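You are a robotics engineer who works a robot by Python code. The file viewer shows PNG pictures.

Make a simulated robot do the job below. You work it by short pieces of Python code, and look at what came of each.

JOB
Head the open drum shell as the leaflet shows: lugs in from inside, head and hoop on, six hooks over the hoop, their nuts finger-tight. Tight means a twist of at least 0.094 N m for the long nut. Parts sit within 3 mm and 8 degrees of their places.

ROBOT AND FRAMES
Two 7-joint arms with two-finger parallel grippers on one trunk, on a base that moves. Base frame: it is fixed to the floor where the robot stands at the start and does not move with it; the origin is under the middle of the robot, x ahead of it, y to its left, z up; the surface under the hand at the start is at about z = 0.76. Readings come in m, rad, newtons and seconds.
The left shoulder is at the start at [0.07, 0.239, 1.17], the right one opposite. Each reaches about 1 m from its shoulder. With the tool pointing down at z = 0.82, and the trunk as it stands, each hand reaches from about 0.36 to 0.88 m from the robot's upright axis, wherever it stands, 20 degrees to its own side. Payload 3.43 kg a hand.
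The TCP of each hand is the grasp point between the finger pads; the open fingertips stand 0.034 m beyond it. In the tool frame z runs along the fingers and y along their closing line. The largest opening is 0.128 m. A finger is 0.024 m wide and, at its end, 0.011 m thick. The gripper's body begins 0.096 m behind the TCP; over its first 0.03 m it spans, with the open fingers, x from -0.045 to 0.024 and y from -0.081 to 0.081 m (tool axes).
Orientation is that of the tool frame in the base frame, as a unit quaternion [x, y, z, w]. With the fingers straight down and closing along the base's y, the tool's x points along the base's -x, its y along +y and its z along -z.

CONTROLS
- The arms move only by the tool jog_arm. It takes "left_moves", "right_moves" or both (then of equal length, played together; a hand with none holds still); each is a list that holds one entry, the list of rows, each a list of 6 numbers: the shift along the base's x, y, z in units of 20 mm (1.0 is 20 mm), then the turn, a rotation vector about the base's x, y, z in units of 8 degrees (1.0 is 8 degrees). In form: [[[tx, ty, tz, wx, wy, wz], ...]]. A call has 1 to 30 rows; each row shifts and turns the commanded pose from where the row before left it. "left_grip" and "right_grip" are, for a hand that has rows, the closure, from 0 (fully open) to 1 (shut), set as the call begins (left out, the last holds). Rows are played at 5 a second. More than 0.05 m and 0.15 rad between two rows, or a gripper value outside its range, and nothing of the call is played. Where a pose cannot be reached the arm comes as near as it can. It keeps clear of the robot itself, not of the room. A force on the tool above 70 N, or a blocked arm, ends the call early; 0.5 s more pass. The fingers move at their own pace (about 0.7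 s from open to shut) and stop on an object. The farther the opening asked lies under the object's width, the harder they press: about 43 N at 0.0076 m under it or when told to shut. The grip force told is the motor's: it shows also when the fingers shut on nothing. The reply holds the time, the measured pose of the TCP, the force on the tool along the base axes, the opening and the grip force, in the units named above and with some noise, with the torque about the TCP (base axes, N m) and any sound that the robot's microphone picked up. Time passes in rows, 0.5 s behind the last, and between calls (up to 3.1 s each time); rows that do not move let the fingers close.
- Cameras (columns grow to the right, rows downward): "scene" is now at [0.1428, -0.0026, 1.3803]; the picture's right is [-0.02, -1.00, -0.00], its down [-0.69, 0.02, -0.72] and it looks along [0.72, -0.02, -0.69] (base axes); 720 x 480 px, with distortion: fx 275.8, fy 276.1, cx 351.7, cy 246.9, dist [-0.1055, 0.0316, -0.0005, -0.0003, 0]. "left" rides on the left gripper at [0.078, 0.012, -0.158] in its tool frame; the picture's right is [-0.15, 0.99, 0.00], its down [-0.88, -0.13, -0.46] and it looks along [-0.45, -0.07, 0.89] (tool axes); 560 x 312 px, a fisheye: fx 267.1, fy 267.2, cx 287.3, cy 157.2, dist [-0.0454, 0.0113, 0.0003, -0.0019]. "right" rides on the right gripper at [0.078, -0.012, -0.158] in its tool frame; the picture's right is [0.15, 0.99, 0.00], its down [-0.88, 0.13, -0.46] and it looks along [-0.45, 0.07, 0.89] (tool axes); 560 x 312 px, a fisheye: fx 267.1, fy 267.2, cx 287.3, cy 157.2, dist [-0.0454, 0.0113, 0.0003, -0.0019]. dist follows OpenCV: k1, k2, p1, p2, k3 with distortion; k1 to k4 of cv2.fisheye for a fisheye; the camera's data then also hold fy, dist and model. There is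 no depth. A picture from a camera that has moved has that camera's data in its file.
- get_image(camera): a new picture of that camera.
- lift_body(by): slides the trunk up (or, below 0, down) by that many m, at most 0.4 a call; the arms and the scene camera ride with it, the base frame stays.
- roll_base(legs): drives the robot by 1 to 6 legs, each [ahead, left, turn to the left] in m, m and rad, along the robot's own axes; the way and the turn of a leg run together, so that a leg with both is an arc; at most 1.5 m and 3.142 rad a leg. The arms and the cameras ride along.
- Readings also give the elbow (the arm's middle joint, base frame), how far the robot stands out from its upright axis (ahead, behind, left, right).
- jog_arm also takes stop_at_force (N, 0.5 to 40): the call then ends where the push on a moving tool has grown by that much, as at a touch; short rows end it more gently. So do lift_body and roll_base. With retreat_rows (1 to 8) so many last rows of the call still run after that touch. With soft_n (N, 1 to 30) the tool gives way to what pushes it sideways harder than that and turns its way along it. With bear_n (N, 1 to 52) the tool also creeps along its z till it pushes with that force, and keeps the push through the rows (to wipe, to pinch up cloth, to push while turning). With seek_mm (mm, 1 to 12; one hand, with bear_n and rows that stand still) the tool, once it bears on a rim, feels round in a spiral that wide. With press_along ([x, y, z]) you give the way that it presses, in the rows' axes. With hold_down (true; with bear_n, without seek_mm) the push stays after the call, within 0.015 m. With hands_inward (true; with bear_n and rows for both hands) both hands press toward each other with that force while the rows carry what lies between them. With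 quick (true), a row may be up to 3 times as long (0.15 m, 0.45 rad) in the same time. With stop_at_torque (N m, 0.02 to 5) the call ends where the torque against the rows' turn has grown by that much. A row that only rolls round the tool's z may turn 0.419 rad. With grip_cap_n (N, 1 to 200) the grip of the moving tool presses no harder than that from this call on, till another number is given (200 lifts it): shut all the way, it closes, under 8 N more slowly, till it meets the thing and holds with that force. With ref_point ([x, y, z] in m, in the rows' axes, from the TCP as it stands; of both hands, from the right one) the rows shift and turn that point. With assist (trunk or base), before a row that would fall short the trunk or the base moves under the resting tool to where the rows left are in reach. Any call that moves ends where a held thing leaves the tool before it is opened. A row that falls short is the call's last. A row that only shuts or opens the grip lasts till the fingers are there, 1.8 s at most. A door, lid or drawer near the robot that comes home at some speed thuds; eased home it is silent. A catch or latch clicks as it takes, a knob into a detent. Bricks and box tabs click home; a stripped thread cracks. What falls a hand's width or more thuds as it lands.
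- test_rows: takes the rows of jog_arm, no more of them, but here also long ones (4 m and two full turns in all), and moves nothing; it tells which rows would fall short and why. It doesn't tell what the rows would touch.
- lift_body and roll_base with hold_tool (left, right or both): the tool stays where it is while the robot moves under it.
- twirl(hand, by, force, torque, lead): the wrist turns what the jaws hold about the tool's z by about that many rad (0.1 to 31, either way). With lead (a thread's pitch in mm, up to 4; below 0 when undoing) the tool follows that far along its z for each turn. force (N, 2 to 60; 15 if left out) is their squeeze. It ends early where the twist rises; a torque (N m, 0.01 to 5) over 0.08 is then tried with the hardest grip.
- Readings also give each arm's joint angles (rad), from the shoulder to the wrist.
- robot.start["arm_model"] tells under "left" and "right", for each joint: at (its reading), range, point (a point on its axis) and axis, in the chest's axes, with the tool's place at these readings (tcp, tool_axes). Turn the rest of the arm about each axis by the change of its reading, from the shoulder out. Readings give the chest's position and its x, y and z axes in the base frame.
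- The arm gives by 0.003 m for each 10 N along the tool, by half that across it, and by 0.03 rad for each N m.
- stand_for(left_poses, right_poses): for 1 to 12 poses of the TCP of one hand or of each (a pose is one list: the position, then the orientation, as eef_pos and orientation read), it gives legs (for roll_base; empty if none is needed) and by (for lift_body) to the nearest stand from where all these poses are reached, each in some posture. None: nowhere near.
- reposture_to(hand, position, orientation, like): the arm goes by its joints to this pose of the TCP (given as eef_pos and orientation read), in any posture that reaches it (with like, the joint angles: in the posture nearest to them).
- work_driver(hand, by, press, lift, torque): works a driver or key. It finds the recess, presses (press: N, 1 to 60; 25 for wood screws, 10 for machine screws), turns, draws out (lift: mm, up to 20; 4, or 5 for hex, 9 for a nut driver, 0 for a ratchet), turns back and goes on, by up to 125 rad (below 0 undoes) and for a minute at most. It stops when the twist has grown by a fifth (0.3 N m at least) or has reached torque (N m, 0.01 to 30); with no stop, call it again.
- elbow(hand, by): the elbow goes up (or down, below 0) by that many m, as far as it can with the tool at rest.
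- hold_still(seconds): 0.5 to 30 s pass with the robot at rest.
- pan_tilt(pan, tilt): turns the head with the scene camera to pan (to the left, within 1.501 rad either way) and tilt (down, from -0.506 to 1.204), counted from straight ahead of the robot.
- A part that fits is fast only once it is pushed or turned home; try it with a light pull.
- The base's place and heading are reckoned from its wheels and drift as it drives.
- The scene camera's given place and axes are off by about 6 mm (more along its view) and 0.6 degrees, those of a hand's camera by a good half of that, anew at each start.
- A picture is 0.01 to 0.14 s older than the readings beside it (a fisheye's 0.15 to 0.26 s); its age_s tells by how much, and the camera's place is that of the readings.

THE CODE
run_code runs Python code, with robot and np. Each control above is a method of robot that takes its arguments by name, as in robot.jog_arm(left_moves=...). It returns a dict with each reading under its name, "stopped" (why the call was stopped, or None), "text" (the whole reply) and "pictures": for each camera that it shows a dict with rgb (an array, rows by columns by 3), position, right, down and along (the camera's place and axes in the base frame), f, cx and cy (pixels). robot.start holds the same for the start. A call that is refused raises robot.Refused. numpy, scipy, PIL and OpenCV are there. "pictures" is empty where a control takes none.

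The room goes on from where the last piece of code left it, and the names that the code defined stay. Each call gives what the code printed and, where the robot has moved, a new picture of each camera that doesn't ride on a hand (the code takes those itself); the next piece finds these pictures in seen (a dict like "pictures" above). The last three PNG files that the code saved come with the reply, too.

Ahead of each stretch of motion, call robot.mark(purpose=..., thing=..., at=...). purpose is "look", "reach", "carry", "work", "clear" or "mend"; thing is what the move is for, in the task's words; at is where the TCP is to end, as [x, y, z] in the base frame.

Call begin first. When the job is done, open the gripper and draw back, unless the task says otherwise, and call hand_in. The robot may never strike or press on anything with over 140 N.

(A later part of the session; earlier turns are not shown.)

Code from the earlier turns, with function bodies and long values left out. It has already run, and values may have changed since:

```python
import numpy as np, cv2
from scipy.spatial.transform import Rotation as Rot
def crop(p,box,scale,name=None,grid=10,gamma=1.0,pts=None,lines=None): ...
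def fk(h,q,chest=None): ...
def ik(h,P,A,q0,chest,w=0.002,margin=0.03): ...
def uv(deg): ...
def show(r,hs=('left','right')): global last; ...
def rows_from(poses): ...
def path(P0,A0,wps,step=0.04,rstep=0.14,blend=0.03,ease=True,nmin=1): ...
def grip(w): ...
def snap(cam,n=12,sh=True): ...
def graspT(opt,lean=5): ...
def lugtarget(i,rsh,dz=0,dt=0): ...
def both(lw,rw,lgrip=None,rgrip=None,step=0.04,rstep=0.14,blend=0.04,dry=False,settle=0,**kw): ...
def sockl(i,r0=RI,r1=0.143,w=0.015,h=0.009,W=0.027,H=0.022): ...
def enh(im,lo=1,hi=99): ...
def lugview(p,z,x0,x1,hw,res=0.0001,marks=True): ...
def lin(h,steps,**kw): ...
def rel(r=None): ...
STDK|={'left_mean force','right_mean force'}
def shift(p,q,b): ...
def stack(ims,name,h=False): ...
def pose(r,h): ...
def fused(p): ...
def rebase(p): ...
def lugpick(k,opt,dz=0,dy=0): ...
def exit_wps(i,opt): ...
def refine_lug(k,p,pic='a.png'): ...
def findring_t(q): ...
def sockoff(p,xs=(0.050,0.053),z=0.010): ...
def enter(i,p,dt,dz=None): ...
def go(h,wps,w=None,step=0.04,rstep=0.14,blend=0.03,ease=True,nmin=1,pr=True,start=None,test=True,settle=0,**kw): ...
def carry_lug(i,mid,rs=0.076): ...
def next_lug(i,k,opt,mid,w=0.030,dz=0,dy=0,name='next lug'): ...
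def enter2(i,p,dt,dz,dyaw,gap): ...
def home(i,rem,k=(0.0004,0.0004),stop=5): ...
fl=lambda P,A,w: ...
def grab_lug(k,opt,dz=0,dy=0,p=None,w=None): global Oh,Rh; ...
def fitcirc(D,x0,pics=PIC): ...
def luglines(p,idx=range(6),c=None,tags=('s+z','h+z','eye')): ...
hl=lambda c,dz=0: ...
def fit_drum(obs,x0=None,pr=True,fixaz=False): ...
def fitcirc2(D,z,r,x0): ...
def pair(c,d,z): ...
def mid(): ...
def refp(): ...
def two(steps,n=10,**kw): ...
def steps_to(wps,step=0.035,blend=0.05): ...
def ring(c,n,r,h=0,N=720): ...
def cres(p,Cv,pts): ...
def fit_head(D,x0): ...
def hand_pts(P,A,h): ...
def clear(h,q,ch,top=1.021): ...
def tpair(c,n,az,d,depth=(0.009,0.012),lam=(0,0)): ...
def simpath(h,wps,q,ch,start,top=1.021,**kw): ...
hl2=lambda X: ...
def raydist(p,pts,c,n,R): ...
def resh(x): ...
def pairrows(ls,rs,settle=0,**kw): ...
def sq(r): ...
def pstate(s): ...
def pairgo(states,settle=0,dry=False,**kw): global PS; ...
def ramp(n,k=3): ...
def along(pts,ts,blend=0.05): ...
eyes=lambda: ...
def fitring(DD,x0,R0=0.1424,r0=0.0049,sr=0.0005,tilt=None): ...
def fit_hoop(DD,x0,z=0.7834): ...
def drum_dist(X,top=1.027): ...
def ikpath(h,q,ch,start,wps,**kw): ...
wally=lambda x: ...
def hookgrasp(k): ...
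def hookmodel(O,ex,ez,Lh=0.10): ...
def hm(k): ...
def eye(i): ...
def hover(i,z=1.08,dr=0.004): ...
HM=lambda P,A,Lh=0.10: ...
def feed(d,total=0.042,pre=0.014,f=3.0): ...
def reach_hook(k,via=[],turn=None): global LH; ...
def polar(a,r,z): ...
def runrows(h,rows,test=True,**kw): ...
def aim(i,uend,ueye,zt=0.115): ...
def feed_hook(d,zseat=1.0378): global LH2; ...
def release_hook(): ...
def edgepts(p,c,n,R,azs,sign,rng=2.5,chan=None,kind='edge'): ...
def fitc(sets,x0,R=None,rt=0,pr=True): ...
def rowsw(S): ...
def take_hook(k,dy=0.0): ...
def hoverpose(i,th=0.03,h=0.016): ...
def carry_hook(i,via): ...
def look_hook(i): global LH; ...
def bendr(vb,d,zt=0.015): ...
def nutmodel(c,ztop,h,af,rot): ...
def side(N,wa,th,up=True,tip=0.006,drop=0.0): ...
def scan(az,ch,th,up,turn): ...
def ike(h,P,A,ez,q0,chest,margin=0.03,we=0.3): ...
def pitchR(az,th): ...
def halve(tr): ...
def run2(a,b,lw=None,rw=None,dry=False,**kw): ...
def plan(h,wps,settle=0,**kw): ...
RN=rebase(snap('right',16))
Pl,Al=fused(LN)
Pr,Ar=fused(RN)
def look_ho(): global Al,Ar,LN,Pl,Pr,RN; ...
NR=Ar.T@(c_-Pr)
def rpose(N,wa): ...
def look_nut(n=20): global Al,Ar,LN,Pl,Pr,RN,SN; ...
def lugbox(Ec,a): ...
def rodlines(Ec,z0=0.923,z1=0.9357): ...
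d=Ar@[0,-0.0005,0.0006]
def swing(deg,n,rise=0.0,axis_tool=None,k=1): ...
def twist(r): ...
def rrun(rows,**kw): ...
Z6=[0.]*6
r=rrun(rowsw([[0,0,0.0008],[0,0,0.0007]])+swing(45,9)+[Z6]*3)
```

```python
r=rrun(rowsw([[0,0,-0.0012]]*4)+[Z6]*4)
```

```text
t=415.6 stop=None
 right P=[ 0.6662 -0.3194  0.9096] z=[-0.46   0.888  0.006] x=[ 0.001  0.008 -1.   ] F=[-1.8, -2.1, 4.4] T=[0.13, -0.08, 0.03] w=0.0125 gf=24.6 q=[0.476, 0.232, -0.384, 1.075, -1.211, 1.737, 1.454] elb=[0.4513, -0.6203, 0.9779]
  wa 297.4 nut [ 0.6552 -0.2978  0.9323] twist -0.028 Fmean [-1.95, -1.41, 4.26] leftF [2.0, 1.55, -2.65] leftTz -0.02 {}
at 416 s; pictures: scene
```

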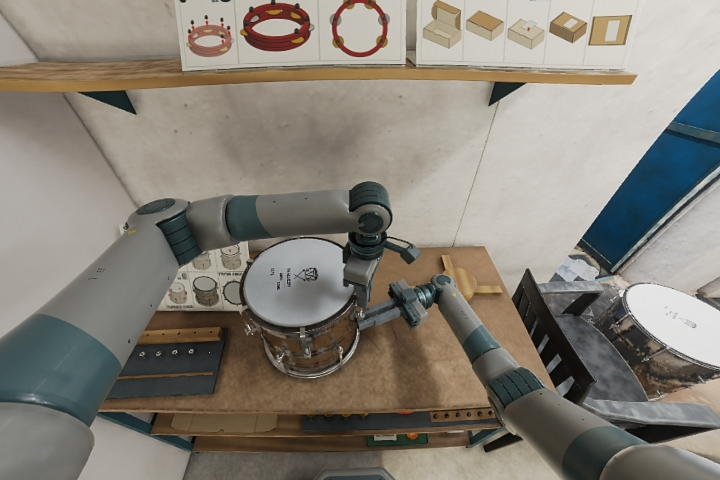

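```python
def Rz(d): return Rot.from_euler('z',d,degrees=True).as_matrix()
def arc(c,wa0,wa1,z0,z1,n,tip=None,k=1):
    """poses of the right tool round the nut's axis c; z is the TCP's height"""
    out=[]; s=0.034-(TIPN if tip is None else tip)
    for t in np.r_[0,ramp(n,k)]:
        wa=wa0+(wa1-wa0)*t; out.append((np.r_[c[:2],z0+(z1-z0)*t]+s*uv(wa),pitchR(wa+180,0)))
    return out
TIPN=0.034-NR[2]; CN=np.array([0.6546,-0.2989,0])
rows=rowsw([[0,0,0.0015],[0,0,0.002],[0,0,0.002],[0,0,0.0013]])+rows_from(arc(CN,297.8,252.8,0.914,0.914,7))+[Z6]*2
r=rrun(rows,right_grip=grip(0.020))
look_nut(16)
def rollrows(wa,ncyc,t0,w=0.020,dl=0.005,tin=0.0195,tout=0.004,n=4,first=True,last_=True):
    """t: how far the fingertips stand past the nut's axis"""
    d=-uv(wa); lft=uv(wa+270); pts=[(t0,0.0)]
    for c in range(ncyc):
        pts+=[(tout,0.0)] if (c==0 and abs(t0-tout)>1e-4) else []
        pts+=[(tout,dl)] if c==0 else [(tout,0),(tout,dl)]
        pts+=[(tout+(tin-tout)*(j+1)/n,dl) for j in range(n)]+[(tin,0),(tin,-dl)]+[(tin-(tin-tout)*(j+1)/n,-dl) for j in range(n)]
    pts+=[((tout+t0)/2,-dl/2),(t0,0)]
    X=np.array([a*d+b*lft for a,b in pts]); return rowsw(np.diff(X,axis=0))
print(uv(252.8+270),len(rollrows(252.8,1,TIPN)))
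```

```text
t=418.5 stop=None
 right P=[ 0.6458 -0.3226  0.9147] z=[ 0.297  0.955 -0.   ] x=[-0.002  0.    -1.   ] F=[-0.3, 0.2, -0.3] T=[0.05, 0.01, -0.04] w=0.0201 gf=0.1 q=[-0.045, 0.213, -0.161, 1.749, -1.431, 0.977, 1.686] elb=[0.2459, -0.6391, 0.9153]
  wa 252.8 nut [ 0.6533 -0.2995  0.9373] twist -0.034 Fmean [0.21, -0.21, 0.56] leftF [1.05, 0.64, -0.97] leftTz -0.03 {}
nut top [ 0.6535 -0.2994  0.9371] r 0.1575
[-0.9553  0.2957  0.    ] 14
at 419 s; pictures: scene, b.png
```

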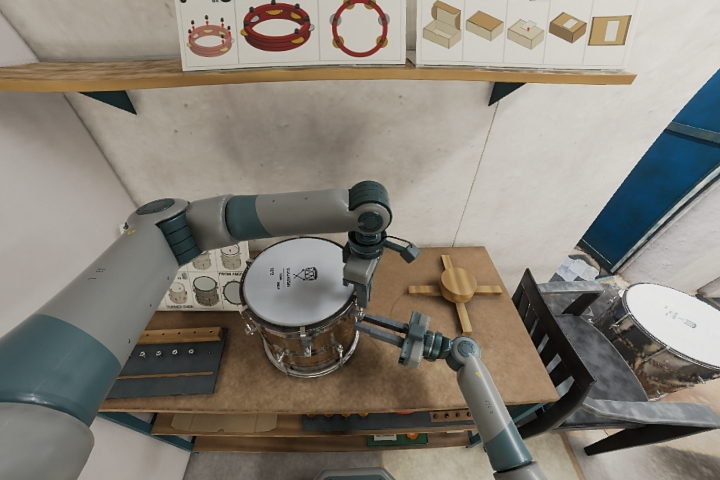

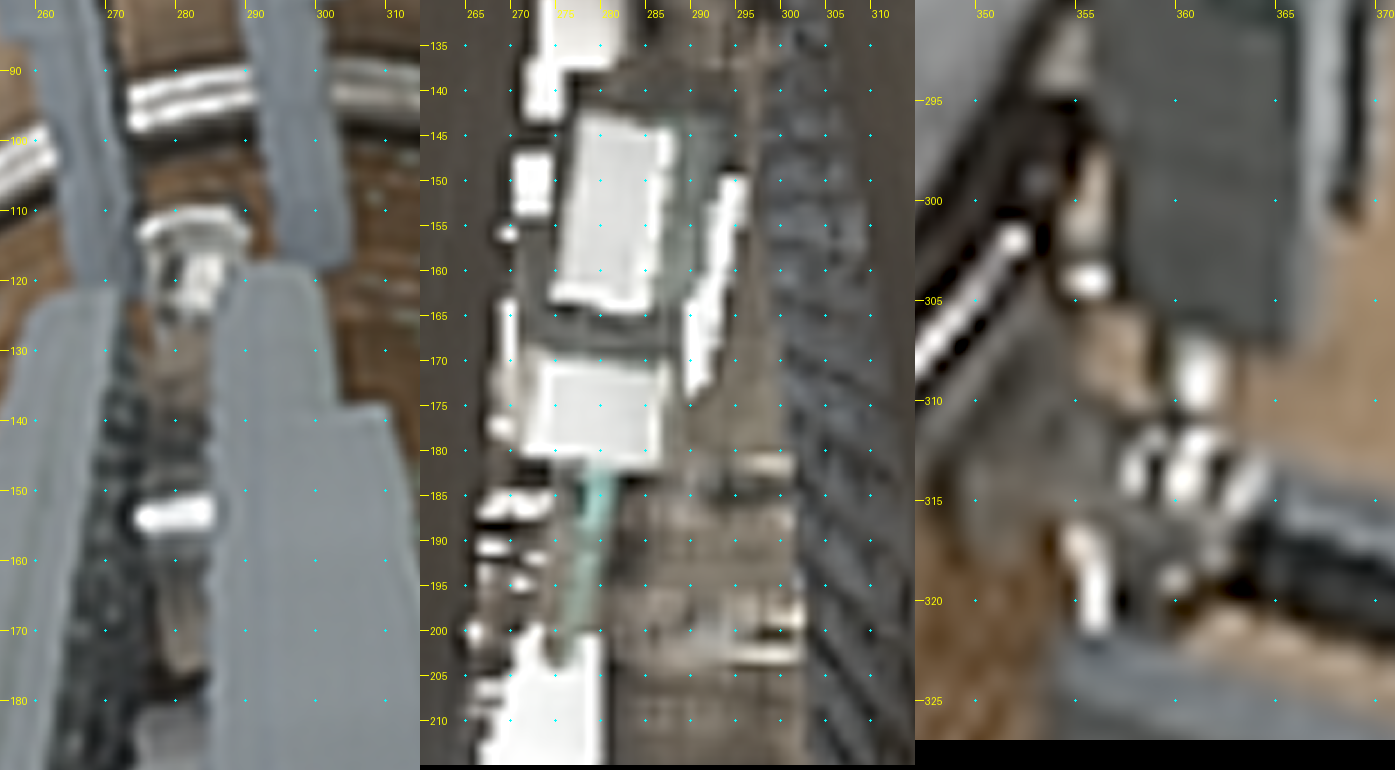

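```python
RA=RN
rows=rollrows(252.8,2,TIPN)+[Z6]*2; print(len(rows))
r=rrun(rows)
look_nut(16)
stack([crop(p,(262,135,305,190),13,grid=5,gamma=0.8) for p in (RA,RN)],'a.png',h=True)
```

```text
28
t=424.2 stop=None
 right P=[ 0.6467 -0.3231  0.9148] z=[0.298 0.955 0.001] x=[-0.003  0.001 -1.   ] F=[-0.6, 0.5, -0.8] T=[-0.01, -0.04, 0.0] w=0.0201 gf=0.1 q=[-0.042, 0.213, -0.159, 1.745, -1.431, 0.979, 1.686] elb=[0.2463, -0.6371, 0.9158]
  wa 252.7 nut [ 0.6543 -0.3     0.9374] twist -0.010 Fmean [-0.38, 0.18, 0.21] leftF [0.35, 0.7, -0.54] leftTz 0.03 {}
nut top [ 0.6547 -0.2996  0.9373] r 0.1574
at 424 s; pictures: scene, b.png, a.png
```

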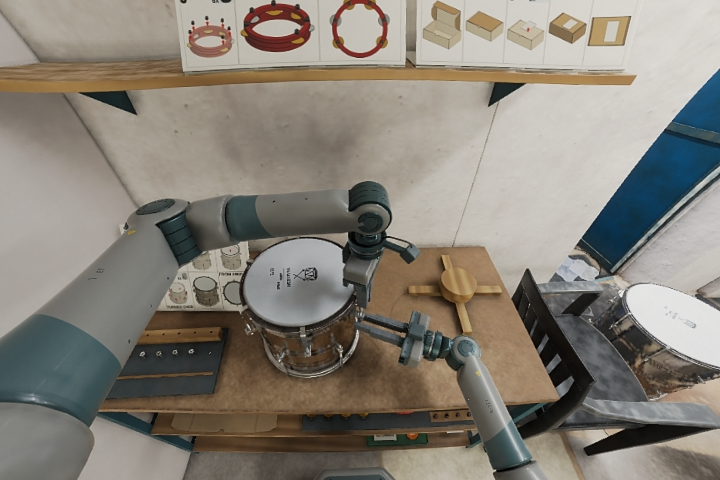

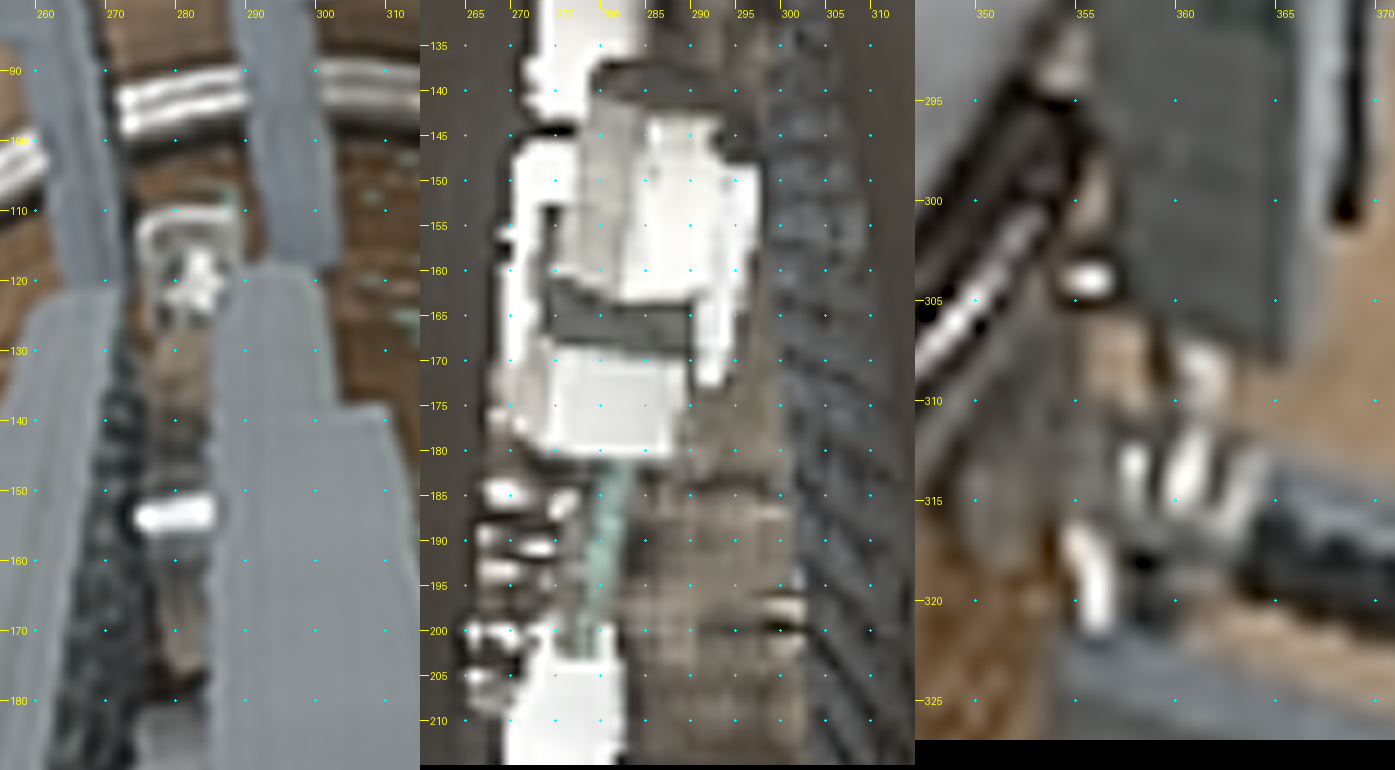

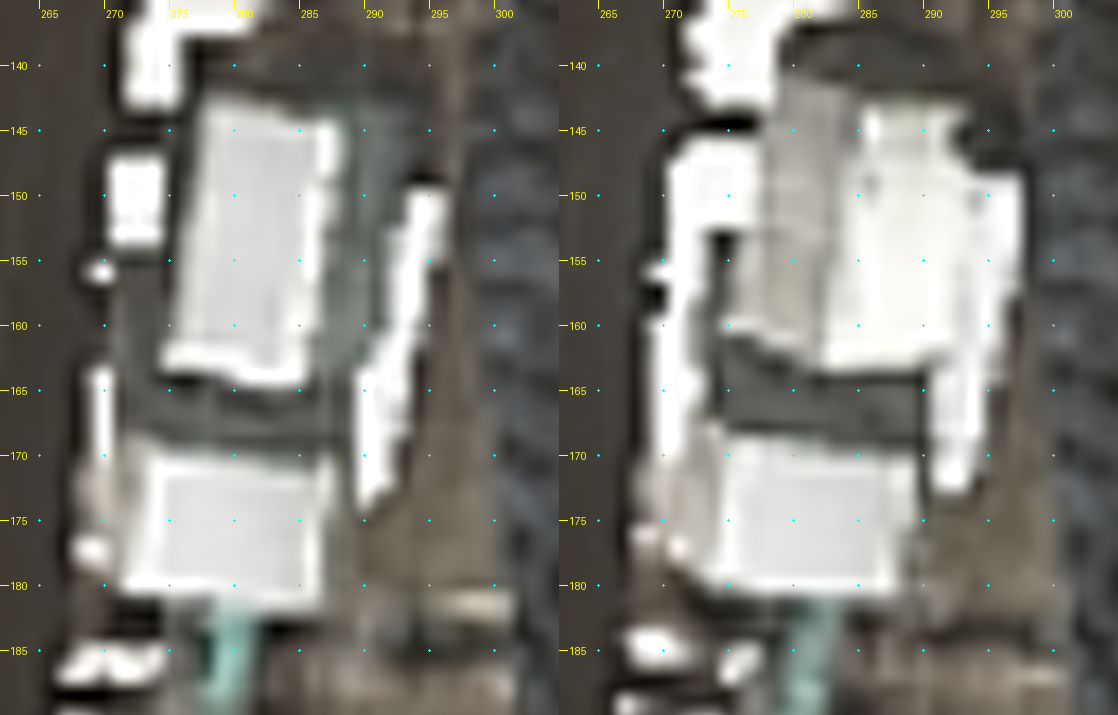

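```python
d_=-uv(252.8); l_=uv(162.8); RA=RN
r=rrun(rowsw([-(TIPN-0.004)*d_+0.003*l_,0.002*l_,0.002*l_]+[0.003*d_]*2)+[Z6]*3)
F=np.array(r['right_mean force']); print('along %.1f lateral %.1f'%(F@d_,F@l_), 'lat pos %.4f'%((pose(r,'right')[0]-CN)@l_))
RB=snap('right',12)
r=rrun(rowsw([0.002*d_]*2)+[Z6]*3)
F=np.array(r['right_mean force']); print('along %.1f lateral %.1f'%(F@d_,F@l_), 'lat pos %.4f'%((pose(r,'right')[0]-CN)@l_))
RC=snap('right',12)
stack([crop(p,(262,135,305,190),10,grid=5,gamma=0.8) for p in (RA,RB,RC)],'a.png',h=True)
```

```text
t=425.9 stop=None
 right P=[ 0.6412 -0.3232  0.9143] z=[0.301 0.954 0.001] x=[-0.003  0.001 -1.   ] F=[1.8, -1.6, 0.6] T=[0.04, -0.01, -0.09] w=0.0206 gf=1.8 q=[-0.056, 0.213, -0.162, 1.761, -1.436, 0.969, 1.688] elb=[0.2406, -0.6365, 0.9153]
  wa 252.5 nut [ 0.649  -0.3001  0.9369] twist -0.005 Fmean [2.97, -2.12, 0.31] leftF [0.73, 2.01, -0.44] leftTz -0.02 {}
along -1.1 lateral -3.5 lat pos 0.0056
t=427.1 stop=None
 right P=[ 0.6423 -0.3193  0.9143] z=[0.306 0.952 0.002] x=[ 0.     0.002 -1.   ] F=[3.2, -2.5, 0.6] T=[0.01, 0.01, -0.06] w=0.0206 gf=1.9 q=[-0.056, 0.192, -0.152, 1.759, -1.454, 0.979, 1.686] elb=[0.241, -0.6288, 0.916]
  wa 252.2 nut [ 0.6501 -0.2963  0.937 ] twist 0.040 Fmean [3.39, -2.85, -0.12] leftF [0.65, 2.1, -0.63] leftTz 0.02 {}
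along -1.7 lateral -4.1 lat pos 0.0057
at 427 s; pictures: scene, a.png
```

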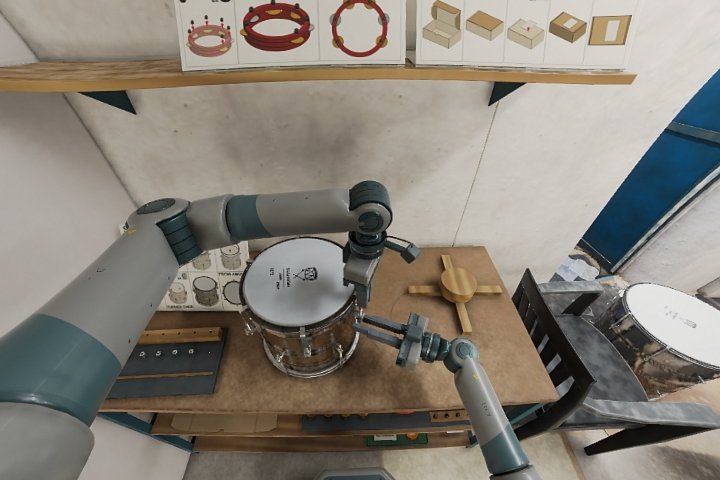

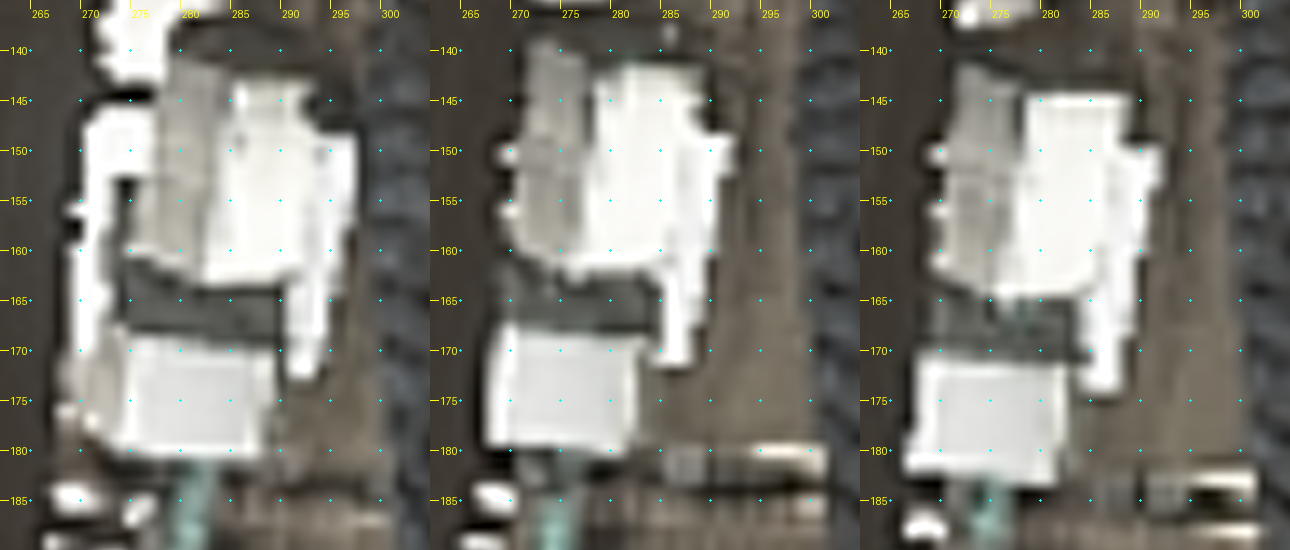

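```python
import inspect
show(last)
print(last['text'])
LN=rebase(snap('left',8)); RN=rebase(snap('right',8)); SN=snap('scene',8)
from PIL import Image
Image.fromarray(np.clip(SN['rgb'],0,255).astype(np.uint8)).resize((1440,960),Image.LANCZOS).save('s.png')
stack([Image.fromarray(np.clip(LN['rgb'],0,255).astype(np.uint8)).resize((1120,624),Image.LANCZOS),Image.fromarray(np.clip(RN['rgb'],0,255).astype(np.uint8)).resize((1120,624),Image.LANCZOS)],'a.png')
look_nut()
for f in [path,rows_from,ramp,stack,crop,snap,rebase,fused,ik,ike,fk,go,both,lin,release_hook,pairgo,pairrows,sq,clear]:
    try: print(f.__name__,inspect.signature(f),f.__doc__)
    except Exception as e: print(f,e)
```

```text
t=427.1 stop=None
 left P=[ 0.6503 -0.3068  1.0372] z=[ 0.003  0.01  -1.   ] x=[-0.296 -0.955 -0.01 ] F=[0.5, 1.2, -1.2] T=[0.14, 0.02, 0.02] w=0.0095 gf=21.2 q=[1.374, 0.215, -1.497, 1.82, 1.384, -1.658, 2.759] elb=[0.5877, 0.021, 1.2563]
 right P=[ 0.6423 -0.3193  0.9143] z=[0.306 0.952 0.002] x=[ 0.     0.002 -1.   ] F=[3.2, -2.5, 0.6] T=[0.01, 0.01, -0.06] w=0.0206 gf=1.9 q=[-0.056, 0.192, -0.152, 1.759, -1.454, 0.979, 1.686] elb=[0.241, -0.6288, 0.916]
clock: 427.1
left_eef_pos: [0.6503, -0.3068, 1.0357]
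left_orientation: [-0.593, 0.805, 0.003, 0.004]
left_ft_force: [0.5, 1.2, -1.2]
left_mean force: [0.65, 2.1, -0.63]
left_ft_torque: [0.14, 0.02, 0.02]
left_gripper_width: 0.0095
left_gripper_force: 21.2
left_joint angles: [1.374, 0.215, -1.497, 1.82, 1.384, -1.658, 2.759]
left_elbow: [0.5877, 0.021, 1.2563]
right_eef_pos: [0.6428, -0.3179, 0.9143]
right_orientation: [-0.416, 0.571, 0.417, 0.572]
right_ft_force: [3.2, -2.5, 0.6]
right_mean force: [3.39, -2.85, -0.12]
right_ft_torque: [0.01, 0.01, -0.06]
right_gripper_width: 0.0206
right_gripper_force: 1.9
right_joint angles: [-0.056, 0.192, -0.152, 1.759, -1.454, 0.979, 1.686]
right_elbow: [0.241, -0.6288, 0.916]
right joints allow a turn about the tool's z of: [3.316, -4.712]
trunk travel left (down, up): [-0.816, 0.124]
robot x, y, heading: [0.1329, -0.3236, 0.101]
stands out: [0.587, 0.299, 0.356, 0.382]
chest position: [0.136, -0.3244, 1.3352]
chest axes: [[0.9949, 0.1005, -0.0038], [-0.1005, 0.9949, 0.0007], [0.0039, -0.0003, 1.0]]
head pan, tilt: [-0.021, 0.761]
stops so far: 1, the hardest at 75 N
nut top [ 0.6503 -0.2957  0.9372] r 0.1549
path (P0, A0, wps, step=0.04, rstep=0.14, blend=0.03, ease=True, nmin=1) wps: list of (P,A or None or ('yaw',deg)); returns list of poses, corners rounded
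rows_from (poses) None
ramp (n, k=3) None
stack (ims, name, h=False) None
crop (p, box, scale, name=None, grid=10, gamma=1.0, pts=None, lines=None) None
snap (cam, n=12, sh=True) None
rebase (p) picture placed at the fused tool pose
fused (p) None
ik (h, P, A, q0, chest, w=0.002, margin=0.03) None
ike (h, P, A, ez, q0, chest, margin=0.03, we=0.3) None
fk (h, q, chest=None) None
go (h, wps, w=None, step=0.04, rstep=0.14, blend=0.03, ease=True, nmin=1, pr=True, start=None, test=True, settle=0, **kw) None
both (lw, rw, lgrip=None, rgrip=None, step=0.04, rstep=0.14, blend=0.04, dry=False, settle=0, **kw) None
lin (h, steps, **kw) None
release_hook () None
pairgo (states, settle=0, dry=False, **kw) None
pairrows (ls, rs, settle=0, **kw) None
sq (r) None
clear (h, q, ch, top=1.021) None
at 427 s; pictures: s.png, a.png, b.png
```

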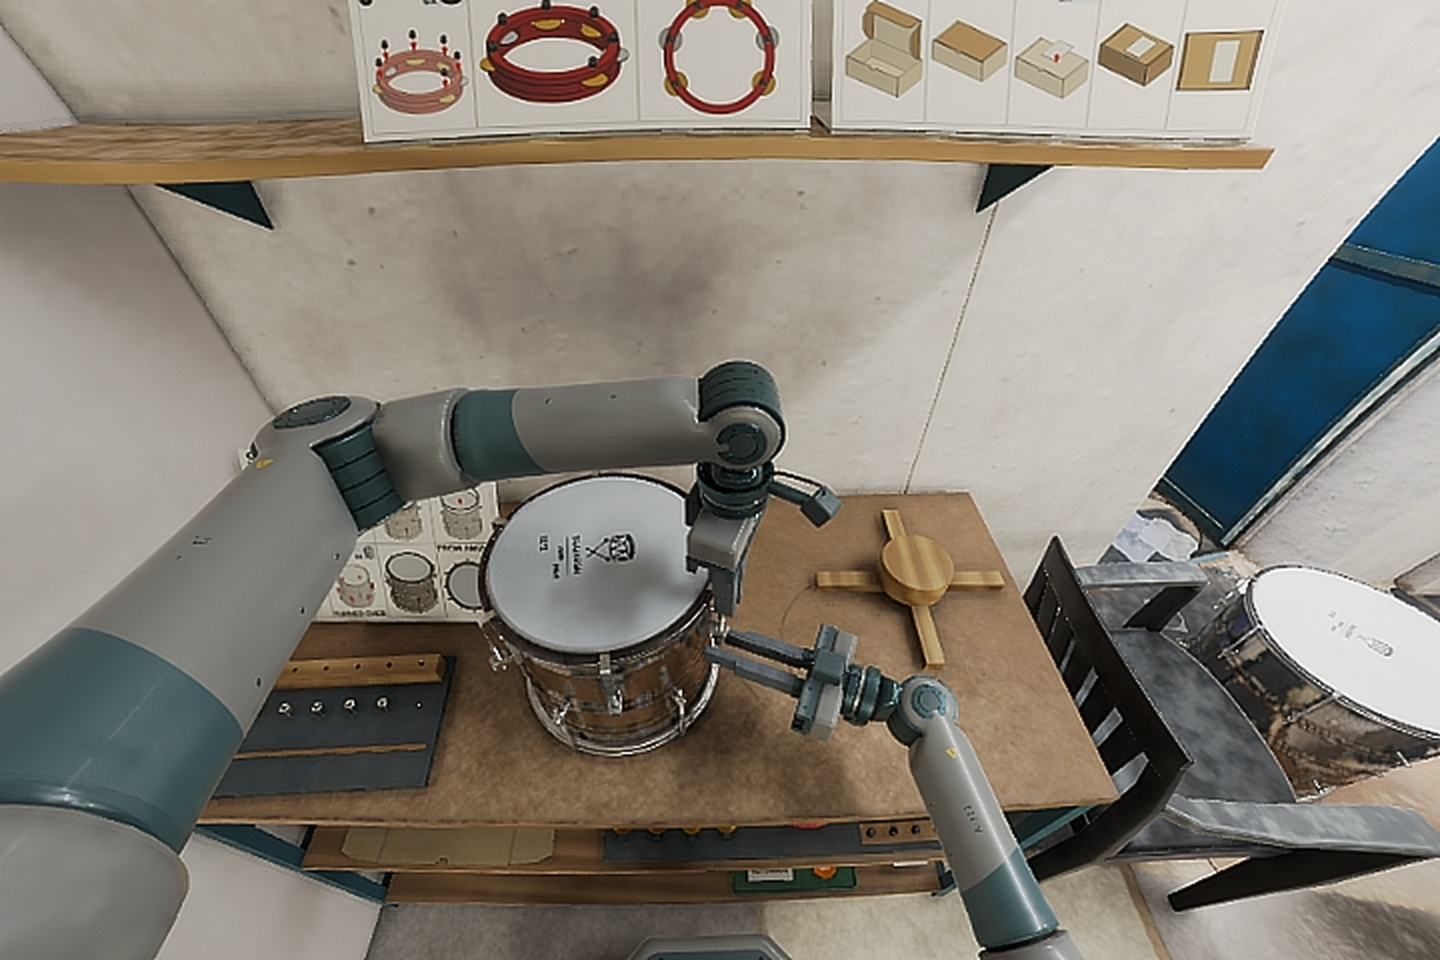

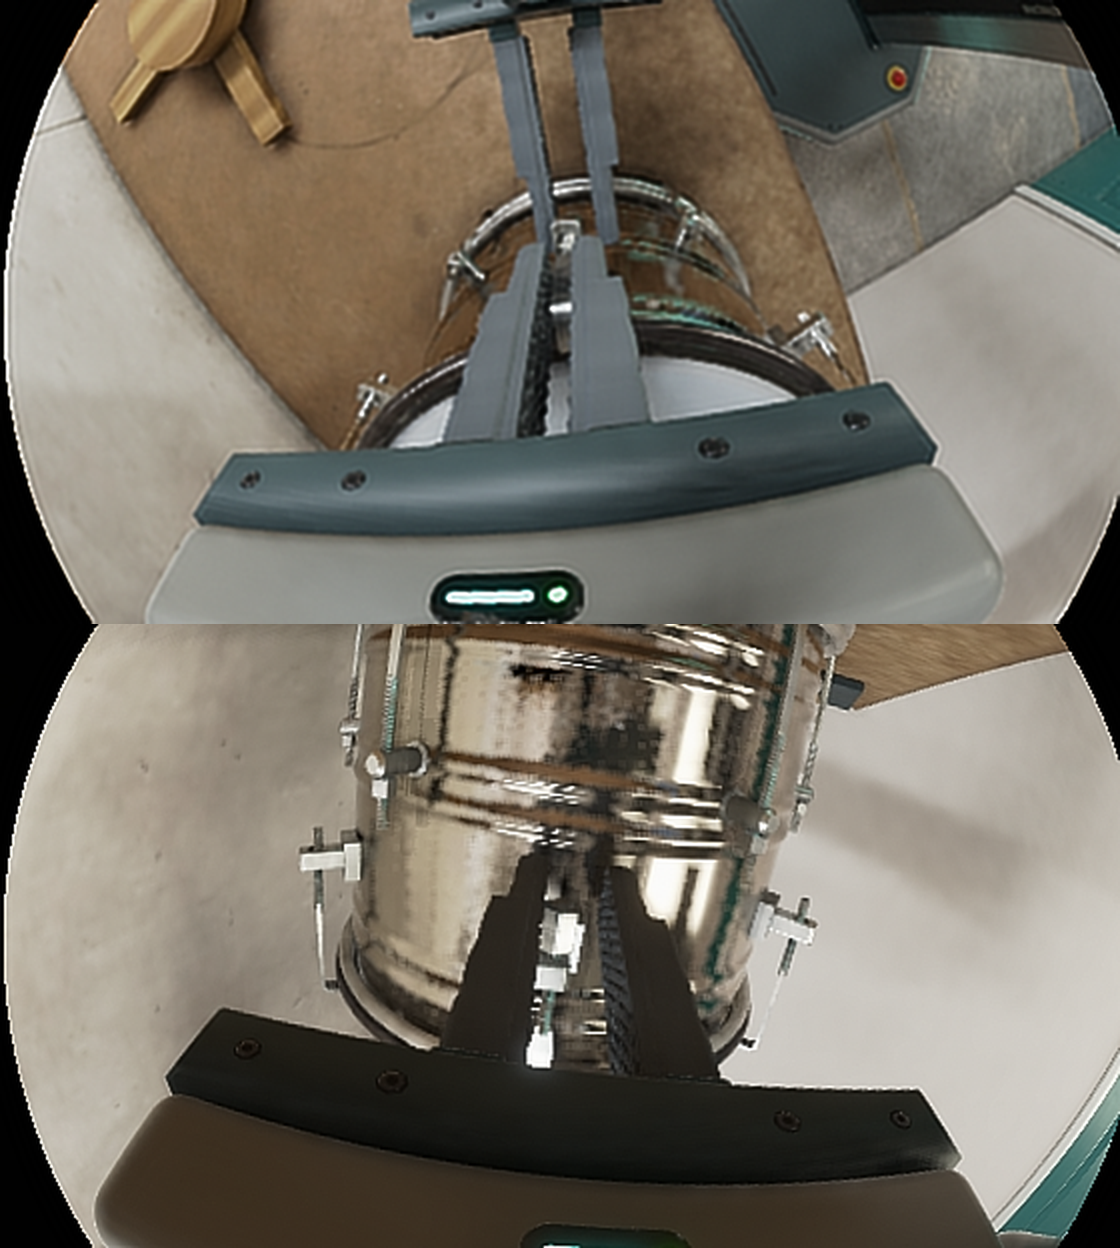

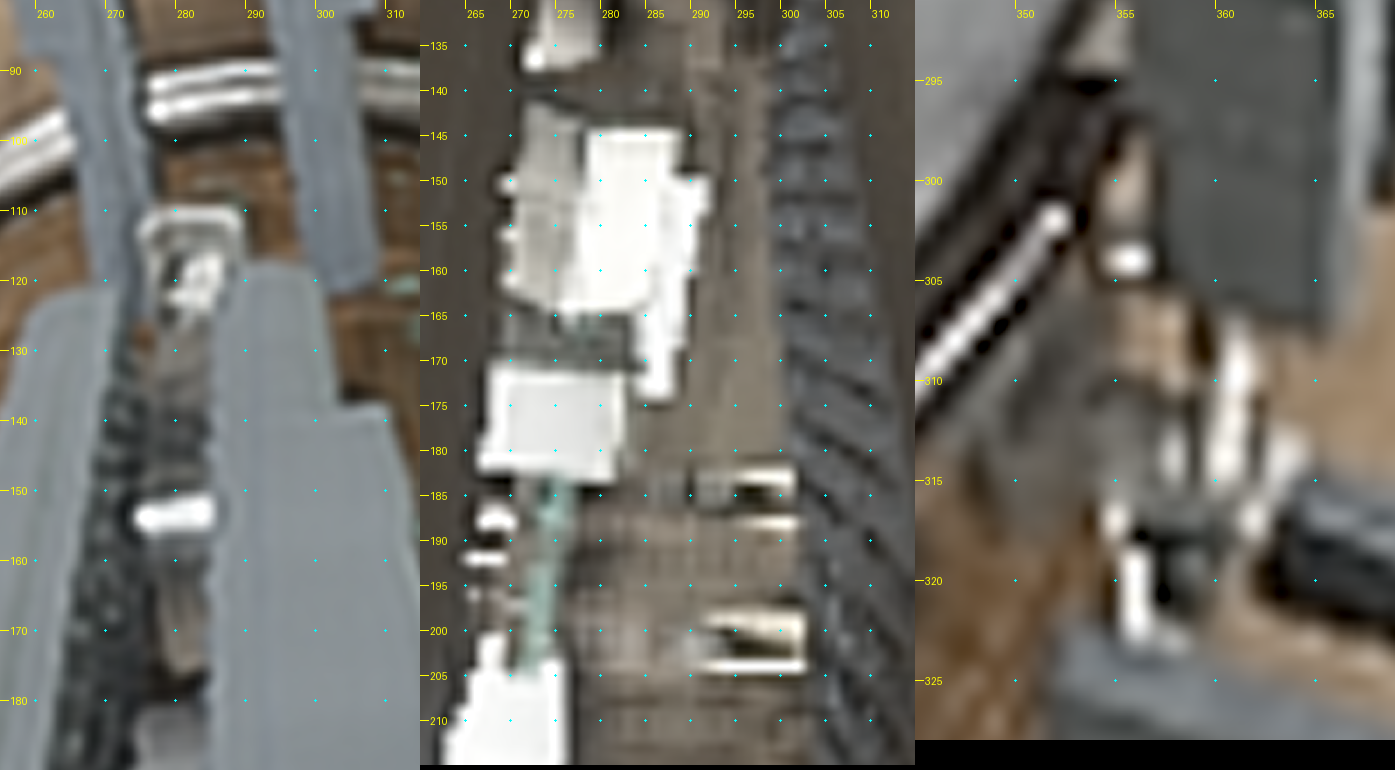

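```python
robot.mark(purpose='work',thing='long nut',at=[0.6474,-0.3222,0.914])
l_=uv(162.8); d_=-uv(252.8)
off=-0.007*l_-0.0044*d_
rows=rowsw([off*0.5,off*0.5])+rows_from(arc(CN,252.8,208,0.914,0.914,8))+[[0.]*6]
r=rrun(rows)
P,A=pose(r,'right'); print('axis',P+A@NR)
def lk(n=12):
    global LN,RN,Pl,Al,Pr,Ar
    LN=rebase(snap('left',n)); RN=rebase(snap('right',n)); Pl,Al=fused(LN); Pr,Ar=fused(RN)
    stack([crop(LN,(245,80,325,170),7,grid=10,gamma=0.7),crop(RN,(245,120,325,210),8,grid=5,gamma=0.7)],'b.png',h=True)
lk()
```

```text
t=430.5 stop=None
 right P=[ 0.6309 -0.3097  0.9131] z=[ 0.884  0.468 -0.001] x=[-0.002  0.001 -1.   ] F=[0.3, 0.3, 0.7] T=[0.01, -0.02, -0.02] w=0.0203 gf=0.0 q=[-0.173, 0.304, -0.674, 1.972, -1.241, -0.353, 1.353] elb=[0.1904, -0.6669, 0.9242]
  wa 207.9 nut [ 0.6526 -0.2986  0.9357] twist -0.023 Fmean None leftF [0.6, 0.5, 0.0] leftTz 0.00 {}
axis [ 0.6526 -0.2986  0.9357]
at 431 s; pictures: scene, b.png
```

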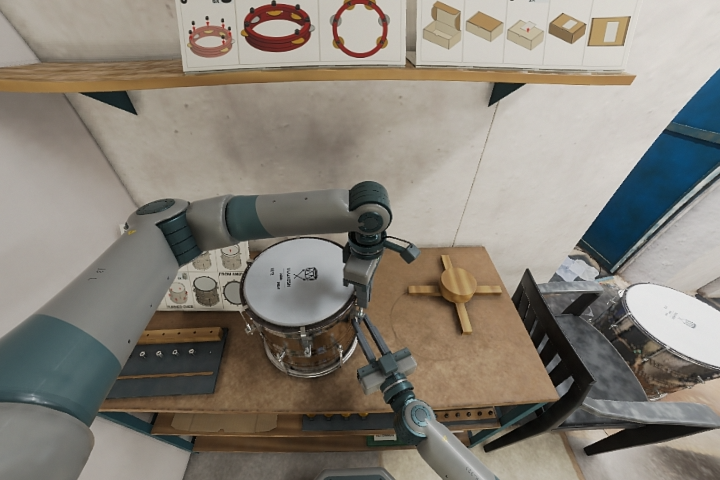

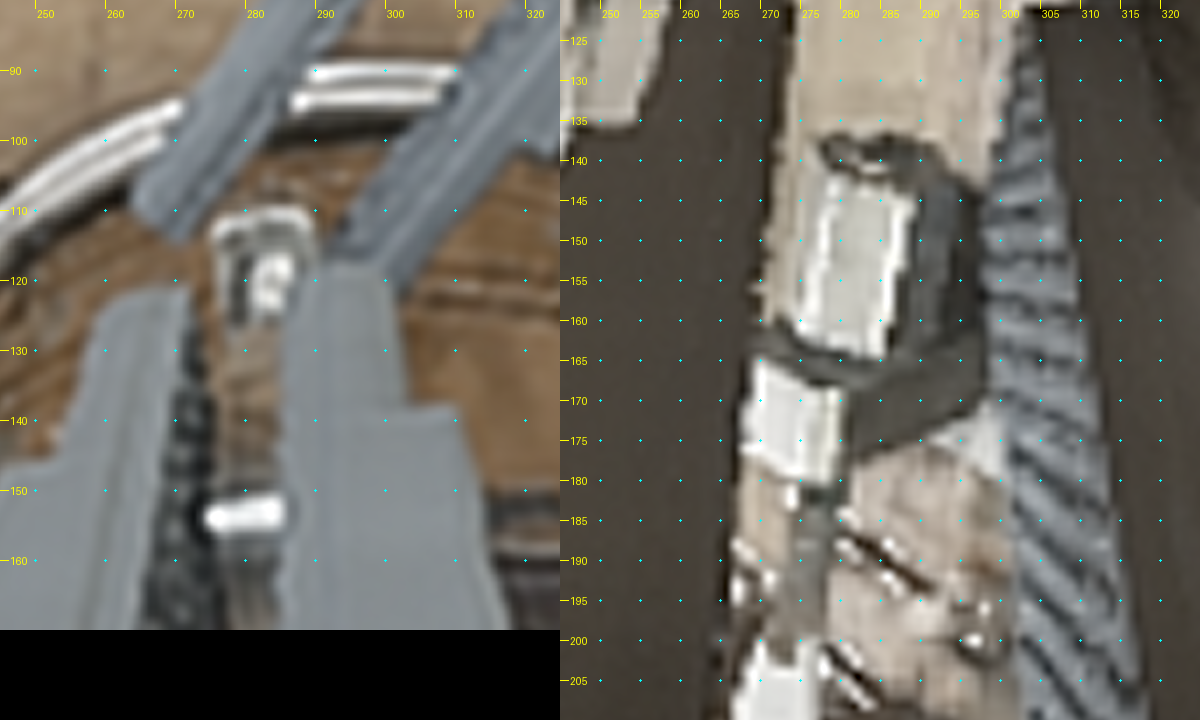

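```python
import time
def pinch_swing(w0,w1,n=13,cap=15,dz=0.0,extra=0,**kw):
    rows=[[0.]*6]+rows_from(arc(CN,w0,w1,0.914,0.914+dz,n))+[[0.]*6]*extra
    return rrun(rows,right_grip=1.0,grip_cap_n=cap,**kw)
def swing_back(w0,w1,n=12,w=0.020,d=(0,0,0)):
    pp=arc(CN,w0,w1,0.914,0.914,n); t=np.r_[0,ramp(n,1)]
    pp=[(P+np.array(d)*s,A) for (P,A),s in zip(pp,t)]
    return rrun([[0.]*6]+rows_from(pp),right_grip=grip(w))
print(np.max(np.linalg.norm(np.array(rows_from(arc(CN,208,298,0.914,0.914,13)))[:,3:],axis=1))*np.radians(8))
t0=time.time()
r=pinch_swing(208,298,extra=2)
print(time.time()-t0)
lk()
```

```text
0.1308996938995754
t=434.3 stop=None
 right P=[ 0.6658 -0.3214  0.9148] z=[-0.464  0.886  0.007] x=[ 0.002  0.009 -1.   ] F=[-1.3, -2.8, 0.7] T=[0.09, -0.03, 0.04] w=0.0128 gf=13.4 q=[0.59, 0.4, -0.801, 1.091, -0.862, 1.525, 1.342] elb=[0.484, -0.6716, 1.0128]
  wa 297.7 nut [ 0.6547 -0.2999  0.9376] twist 0.002 Fmean [-1.09, -1.35, 0.87] leftF [1.98, 1.9, -1.58] leftTz 0.02 {}
18.61735987663269
at 434 s; pictures: scene, b.png
```

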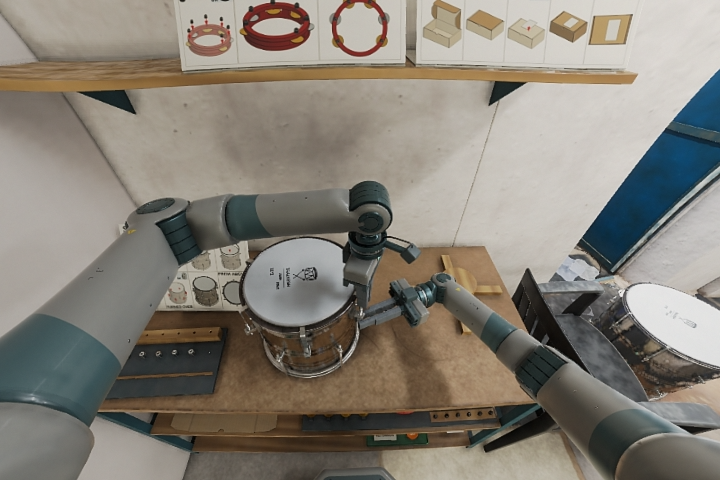

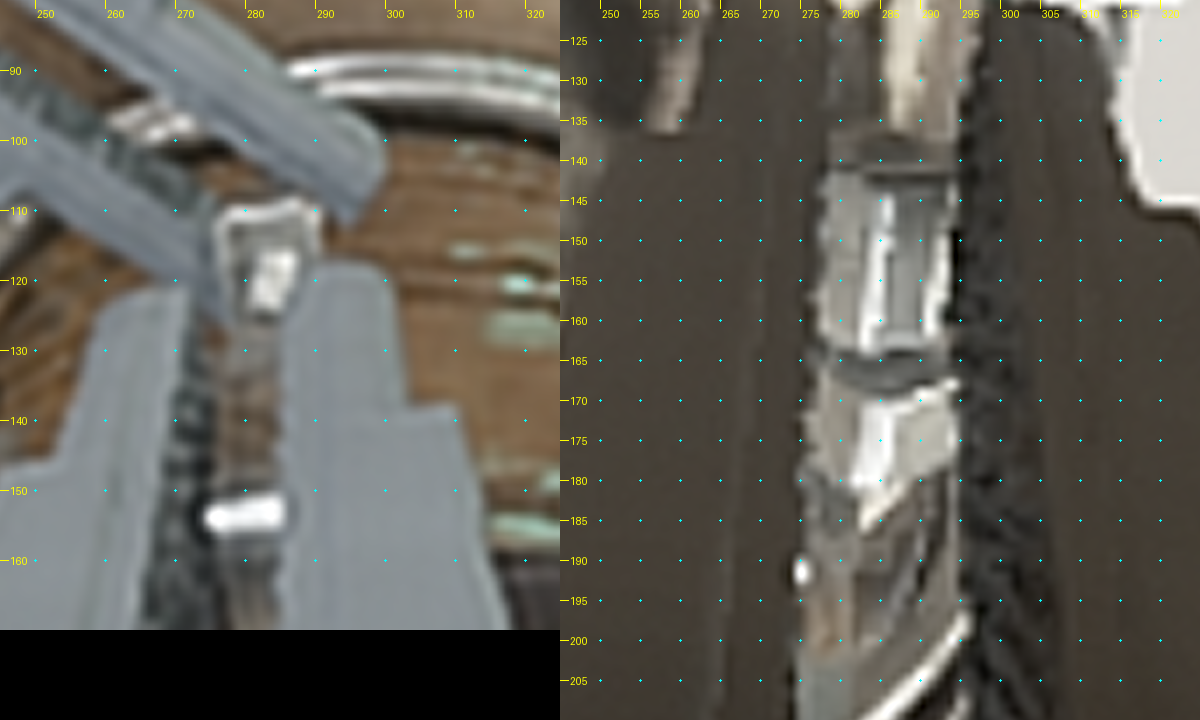

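```python
R298=[RN]; nst=1
def strokes(k,w0=208,w1=298,lim=0.07,pics=True):
    global nst
    for i in range(k):
        r=swing_back(w1,w0)
        if r['stopped'] or np.linalg.norm(r['right_ft_force'])>6: print('odd'); return r
        r=pinch_swing(w0,w1,extra=2); nst+=1
        if pics: R298.append(rebase(snap('right',8)))
        if r['stopped'] or abs(twist(r))>lim or np.linalg.norm(r['right_mean force'])>6: print('halt'); return r
    return r
r=strokes(4)
stack([crop(p,(265,130,310,195),6,grid=5,gamma=0.7) for p in R298],'b.png',h=True)
```

```text
t=437.6 stop=None
 right P=[ 0.6308 -0.3099  0.913 ] z=[ 0.884  0.467 -0.001] x=[-0.001 -0.    -1.   ] F=[1.0, 0.2, 0.4] T=[-0.01, -0.01, 0.0] w=0.0194 gf=0.0 q=[-0.161, 0.318, -0.698, 1.969, -1.265, -0.377, 1.386] elb=[0.1941, -0.6699, 0.9267]
  wa 207.8 nut [ 0.6525 -0.2988  0.9356] twist 0.007 Fmean None leftF [0.6, 0.6, 0.1] leftTz -0.01 {}
t=441.7 stop=None
 right P=[ 0.6659 -0.3205  0.9141] z=[-0.466  0.885  0.003] x=[ 0.001  0.004 -1.   ] F=[-0.9, -1.3, 0.9] T=[0.03, -0.12, 0.04] w=0.0145 gf=12.8 q=[0.581, 0.393, -0.78, 1.091, -0.883, 1.532, 1.353] elb=[0.4802, -0.6715, 1.0093]
  wa 297.8 nut [ 0.6548 -0.2989  0.9368] twist -0.004 Fmean [-1.27, -1.51, 0.53] leftF [1.28, 1.66, -0.76] leftTz 0.00 {}
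t=444.8 stop=None
 right P=[ 0.6308 -0.3108  0.9138] z=[0.886 0.464 0.   ] x=[ 0.  0. -1.] F=[-0.9, 0.2, -0.2] T=[0.02, 0.01, -0.01] w=0.0205 gf=0.0 q=[-0.147, 0.332, -0.719, 1.969, -1.278, -0.4, 1.41] elb=[0.2029, -0.6758, 0.9248]
  wa 207.6 nut [ 0.6525 -0.2998  0.9364] twist -0.024 Fmean None leftF [-0.1, 0.9, -0.1] leftTz -0.01 {}
t=448.8 stop=None
 right P=[ 0.6655 -0.3214  0.9142] z=[-0.464  0.886  0.004] x=[ 0.004  0.007 -1.   ] F=[-0.7, -1.6, -0.4] T=[0.07, -0.1, 0.02] w=0.0127 gf=13.0 q=[0.574, 0.391, -0.761, 1.1, -0.895, 1.536, 1.36] elb=[0.4763, -0.6695, 1.0055]
  wa 297.7 nut [ 0.6544 -0.2999  0.9369] twist -0.016 Fmean [-0.89, -1.49, -0.1] leftF [0.94, 1.86, -0.15] leftTz -0.01 {}
t=452.1 stop=None
 right P=[ 0.6309 -0.3102  0.9148] z=[0.884 0.467 0.001] x=[ 0.001  0.    -1.   ] F=[0.5, -0.1, -0.4] T=[0.01, 0.01, -0.04] w=0.0197 gf=0.1 q=[-0.117, 0.361, -0.766, 1.97, -1.285, -0.447, 1.44] elb=[0.2142, -0.684, 0.9299]
  wa 207.8 nut [ 0.6525 -0.2991  0.9374] twist -0.032 Fmean None leftF [0.5, 0.8, 0.3] leftTz -0.02 {}
t=455.9 stop=None
 right P=[ 0.6658 -0.3209  0.9142] z=[-0.47   0.883  0.004] x=[-0.001  0.004 -1.   ] F=[-0.4, -1.7, 1.0] T=[0.06, -0.08, 0.0] w=0.0143 gf=12.0 q=[0.565, 0.372, -0.724, 1.089, -0.929, 1.562, 1.375] elb=[0.4744, -0.6664, 1.0077]
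  wa 298.0 nut [ 0.6546 -0.2993  0.9369] twist -0.041 Fmean [-0.84, -2.09, 0.64] leftF [1.1, 2.35, -1.55] leftTz -0.01 {}
t=459.2 stop=None
 right P=[ 0.6305 -0.309   0.9153] z=[0.884 0.468 0.003] x=[ 0.002  0.002 -1.   ] F=[0.0, 0.4, -0.5] T=[0.0, -0.01, 0.0] w=0.0200 gf=0.0 q=[-0.108, 0.372, -0.784, 1.967, -1.3, -0.461, 1.466] elb=[0.2167, -0.6898, 0.9296]
  wa 207.9 nut [ 0.6521 -0.2979  0.938 ] twist -0.009 Fmean None leftF [0.2, 1.7, -0.3] leftTz 0.00 {}
t=463.2 stop=None
 right P=[ 0.6659 -0.3206  0.9141] z=[-0.468  0.884  0.005] x=[ 0.     0.006 -1.   ] F=[-0.3, -1.8, 0.9] T=[0.14, -0.04, -0.02] w=0.0128 gf=14.1 q=[0.567, 0.375, -0.731, 1.091, -0.922, 1.559, 1.37] elb=[0.4756, -0.671, 1.0063]
  wa 297.9 nut [ 0.6548 -0.2991  0.9368] twist -0.043 Fmean [-0.19, -1.69, 0.96] leftF [0.61, 2.06, -1.13] leftTz 0.03 {}
at 463 s; pictures: scene, b.png
```

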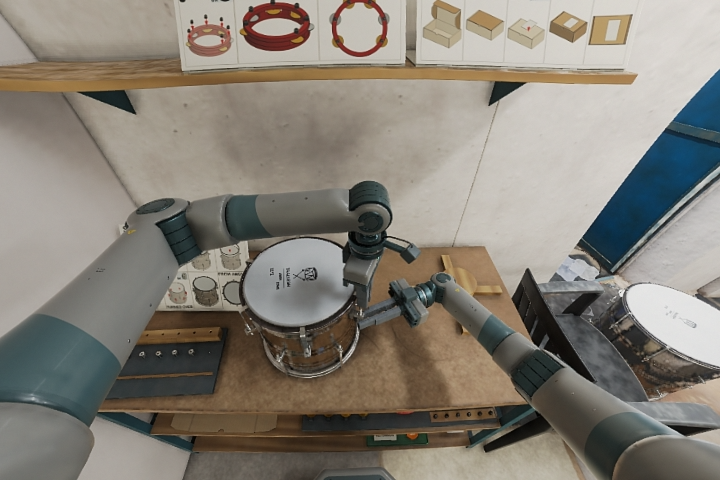

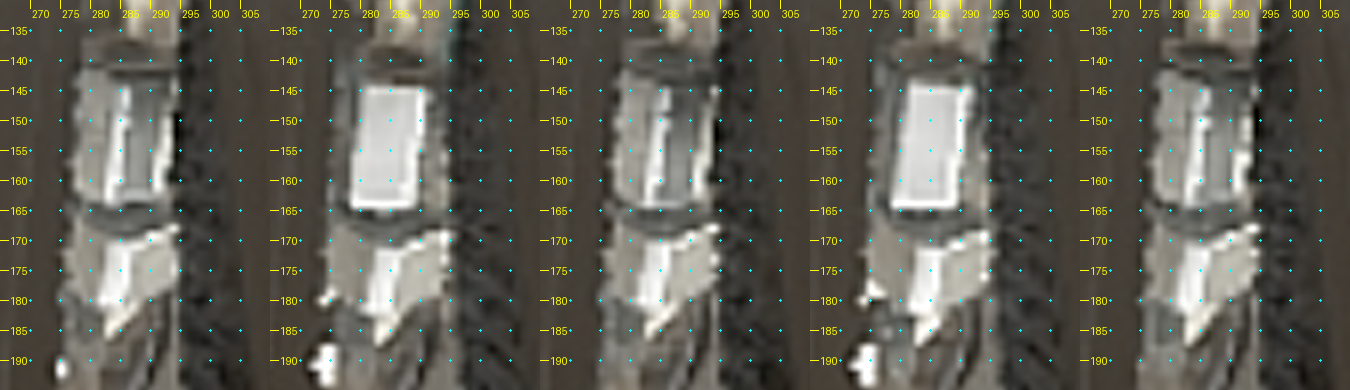

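```python
import cv2
def gray(p): 
    g=np.asarray(p['rgb'],float).mean(2); return g
def shiftof(a,b,box,rng=3):
    x0,y0,x1,y1=box; ga=gray(a).astype(np.float32); gb=gray(b).astype(np.float32); best=None
    T=ga[y0:y1,x0:x1]; T=(T-T.mean())/T.std()
    for dy in np.arange(-rng,rng+.01,0.1):
        for dx in np.arange(-1.5,1.51,0.1):
            W=cv2.warpAffine(gb,np.float32([[1,0,-x0-dx],[0,1,-y0-dy]]),(x1-x0,y1-y0),flags=cv2.INTER_CUBIC)
            c=((W-W.mean())/W.std()*T).mean()
            if best is None or c>best[0]: best=(round(float(c),3),round(dx,2),round(dy,2))
    return best
for i,j in [(0,2),(2,4),(0,4),(1,3)]:
    print(i,j,'nut top',shiftof(R298[i],R298[j],(279,156,293,166)),'nut bottom',shiftof(R298[i],R298[j],(279,139,293,149)),'lug',shiftof(R298[i],R298[j],(279,167,294,188)))
stack([crop(p,(270,132,302,192),14,grid=5,gamma=0.55) for p in (R298[0],R298[4])],'b.png',h=True)
```

```text
0 2 nut top (0.931, np.float64(-0.1), np.float64(0.6)) nut bottom (0.935, np.float64(-0.1), np.float64(0.4)) lug (0.978, np.float64(-0.2), np.float64(0.0))
2 4 nut top (0.943, np.float64(0.0), np.float64(-0.2)) nut bottom (0.953, np.float64(0.1), np.float64(-0.2)) lug (0.965, np.float64(-0.1), np.float64(0.2))
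0 4 nut top (0.966, np.float64(0.0), np.float64(0.2)) nut bottom (0.96, np.float64(-0.1), np.float64(0.1)) lug (0.949, np.float64(-0.3), np.float64(0.3))
1 3 nut top (0.937, np.float64(0.5), np.float64(0.0)) nut bottom (0.965, np.float64(0.6), np.float64(-0.2)) lug (0.97, np.float64(0.3), np.float64(-0.1))
at 463 s; pictures: b.png
```

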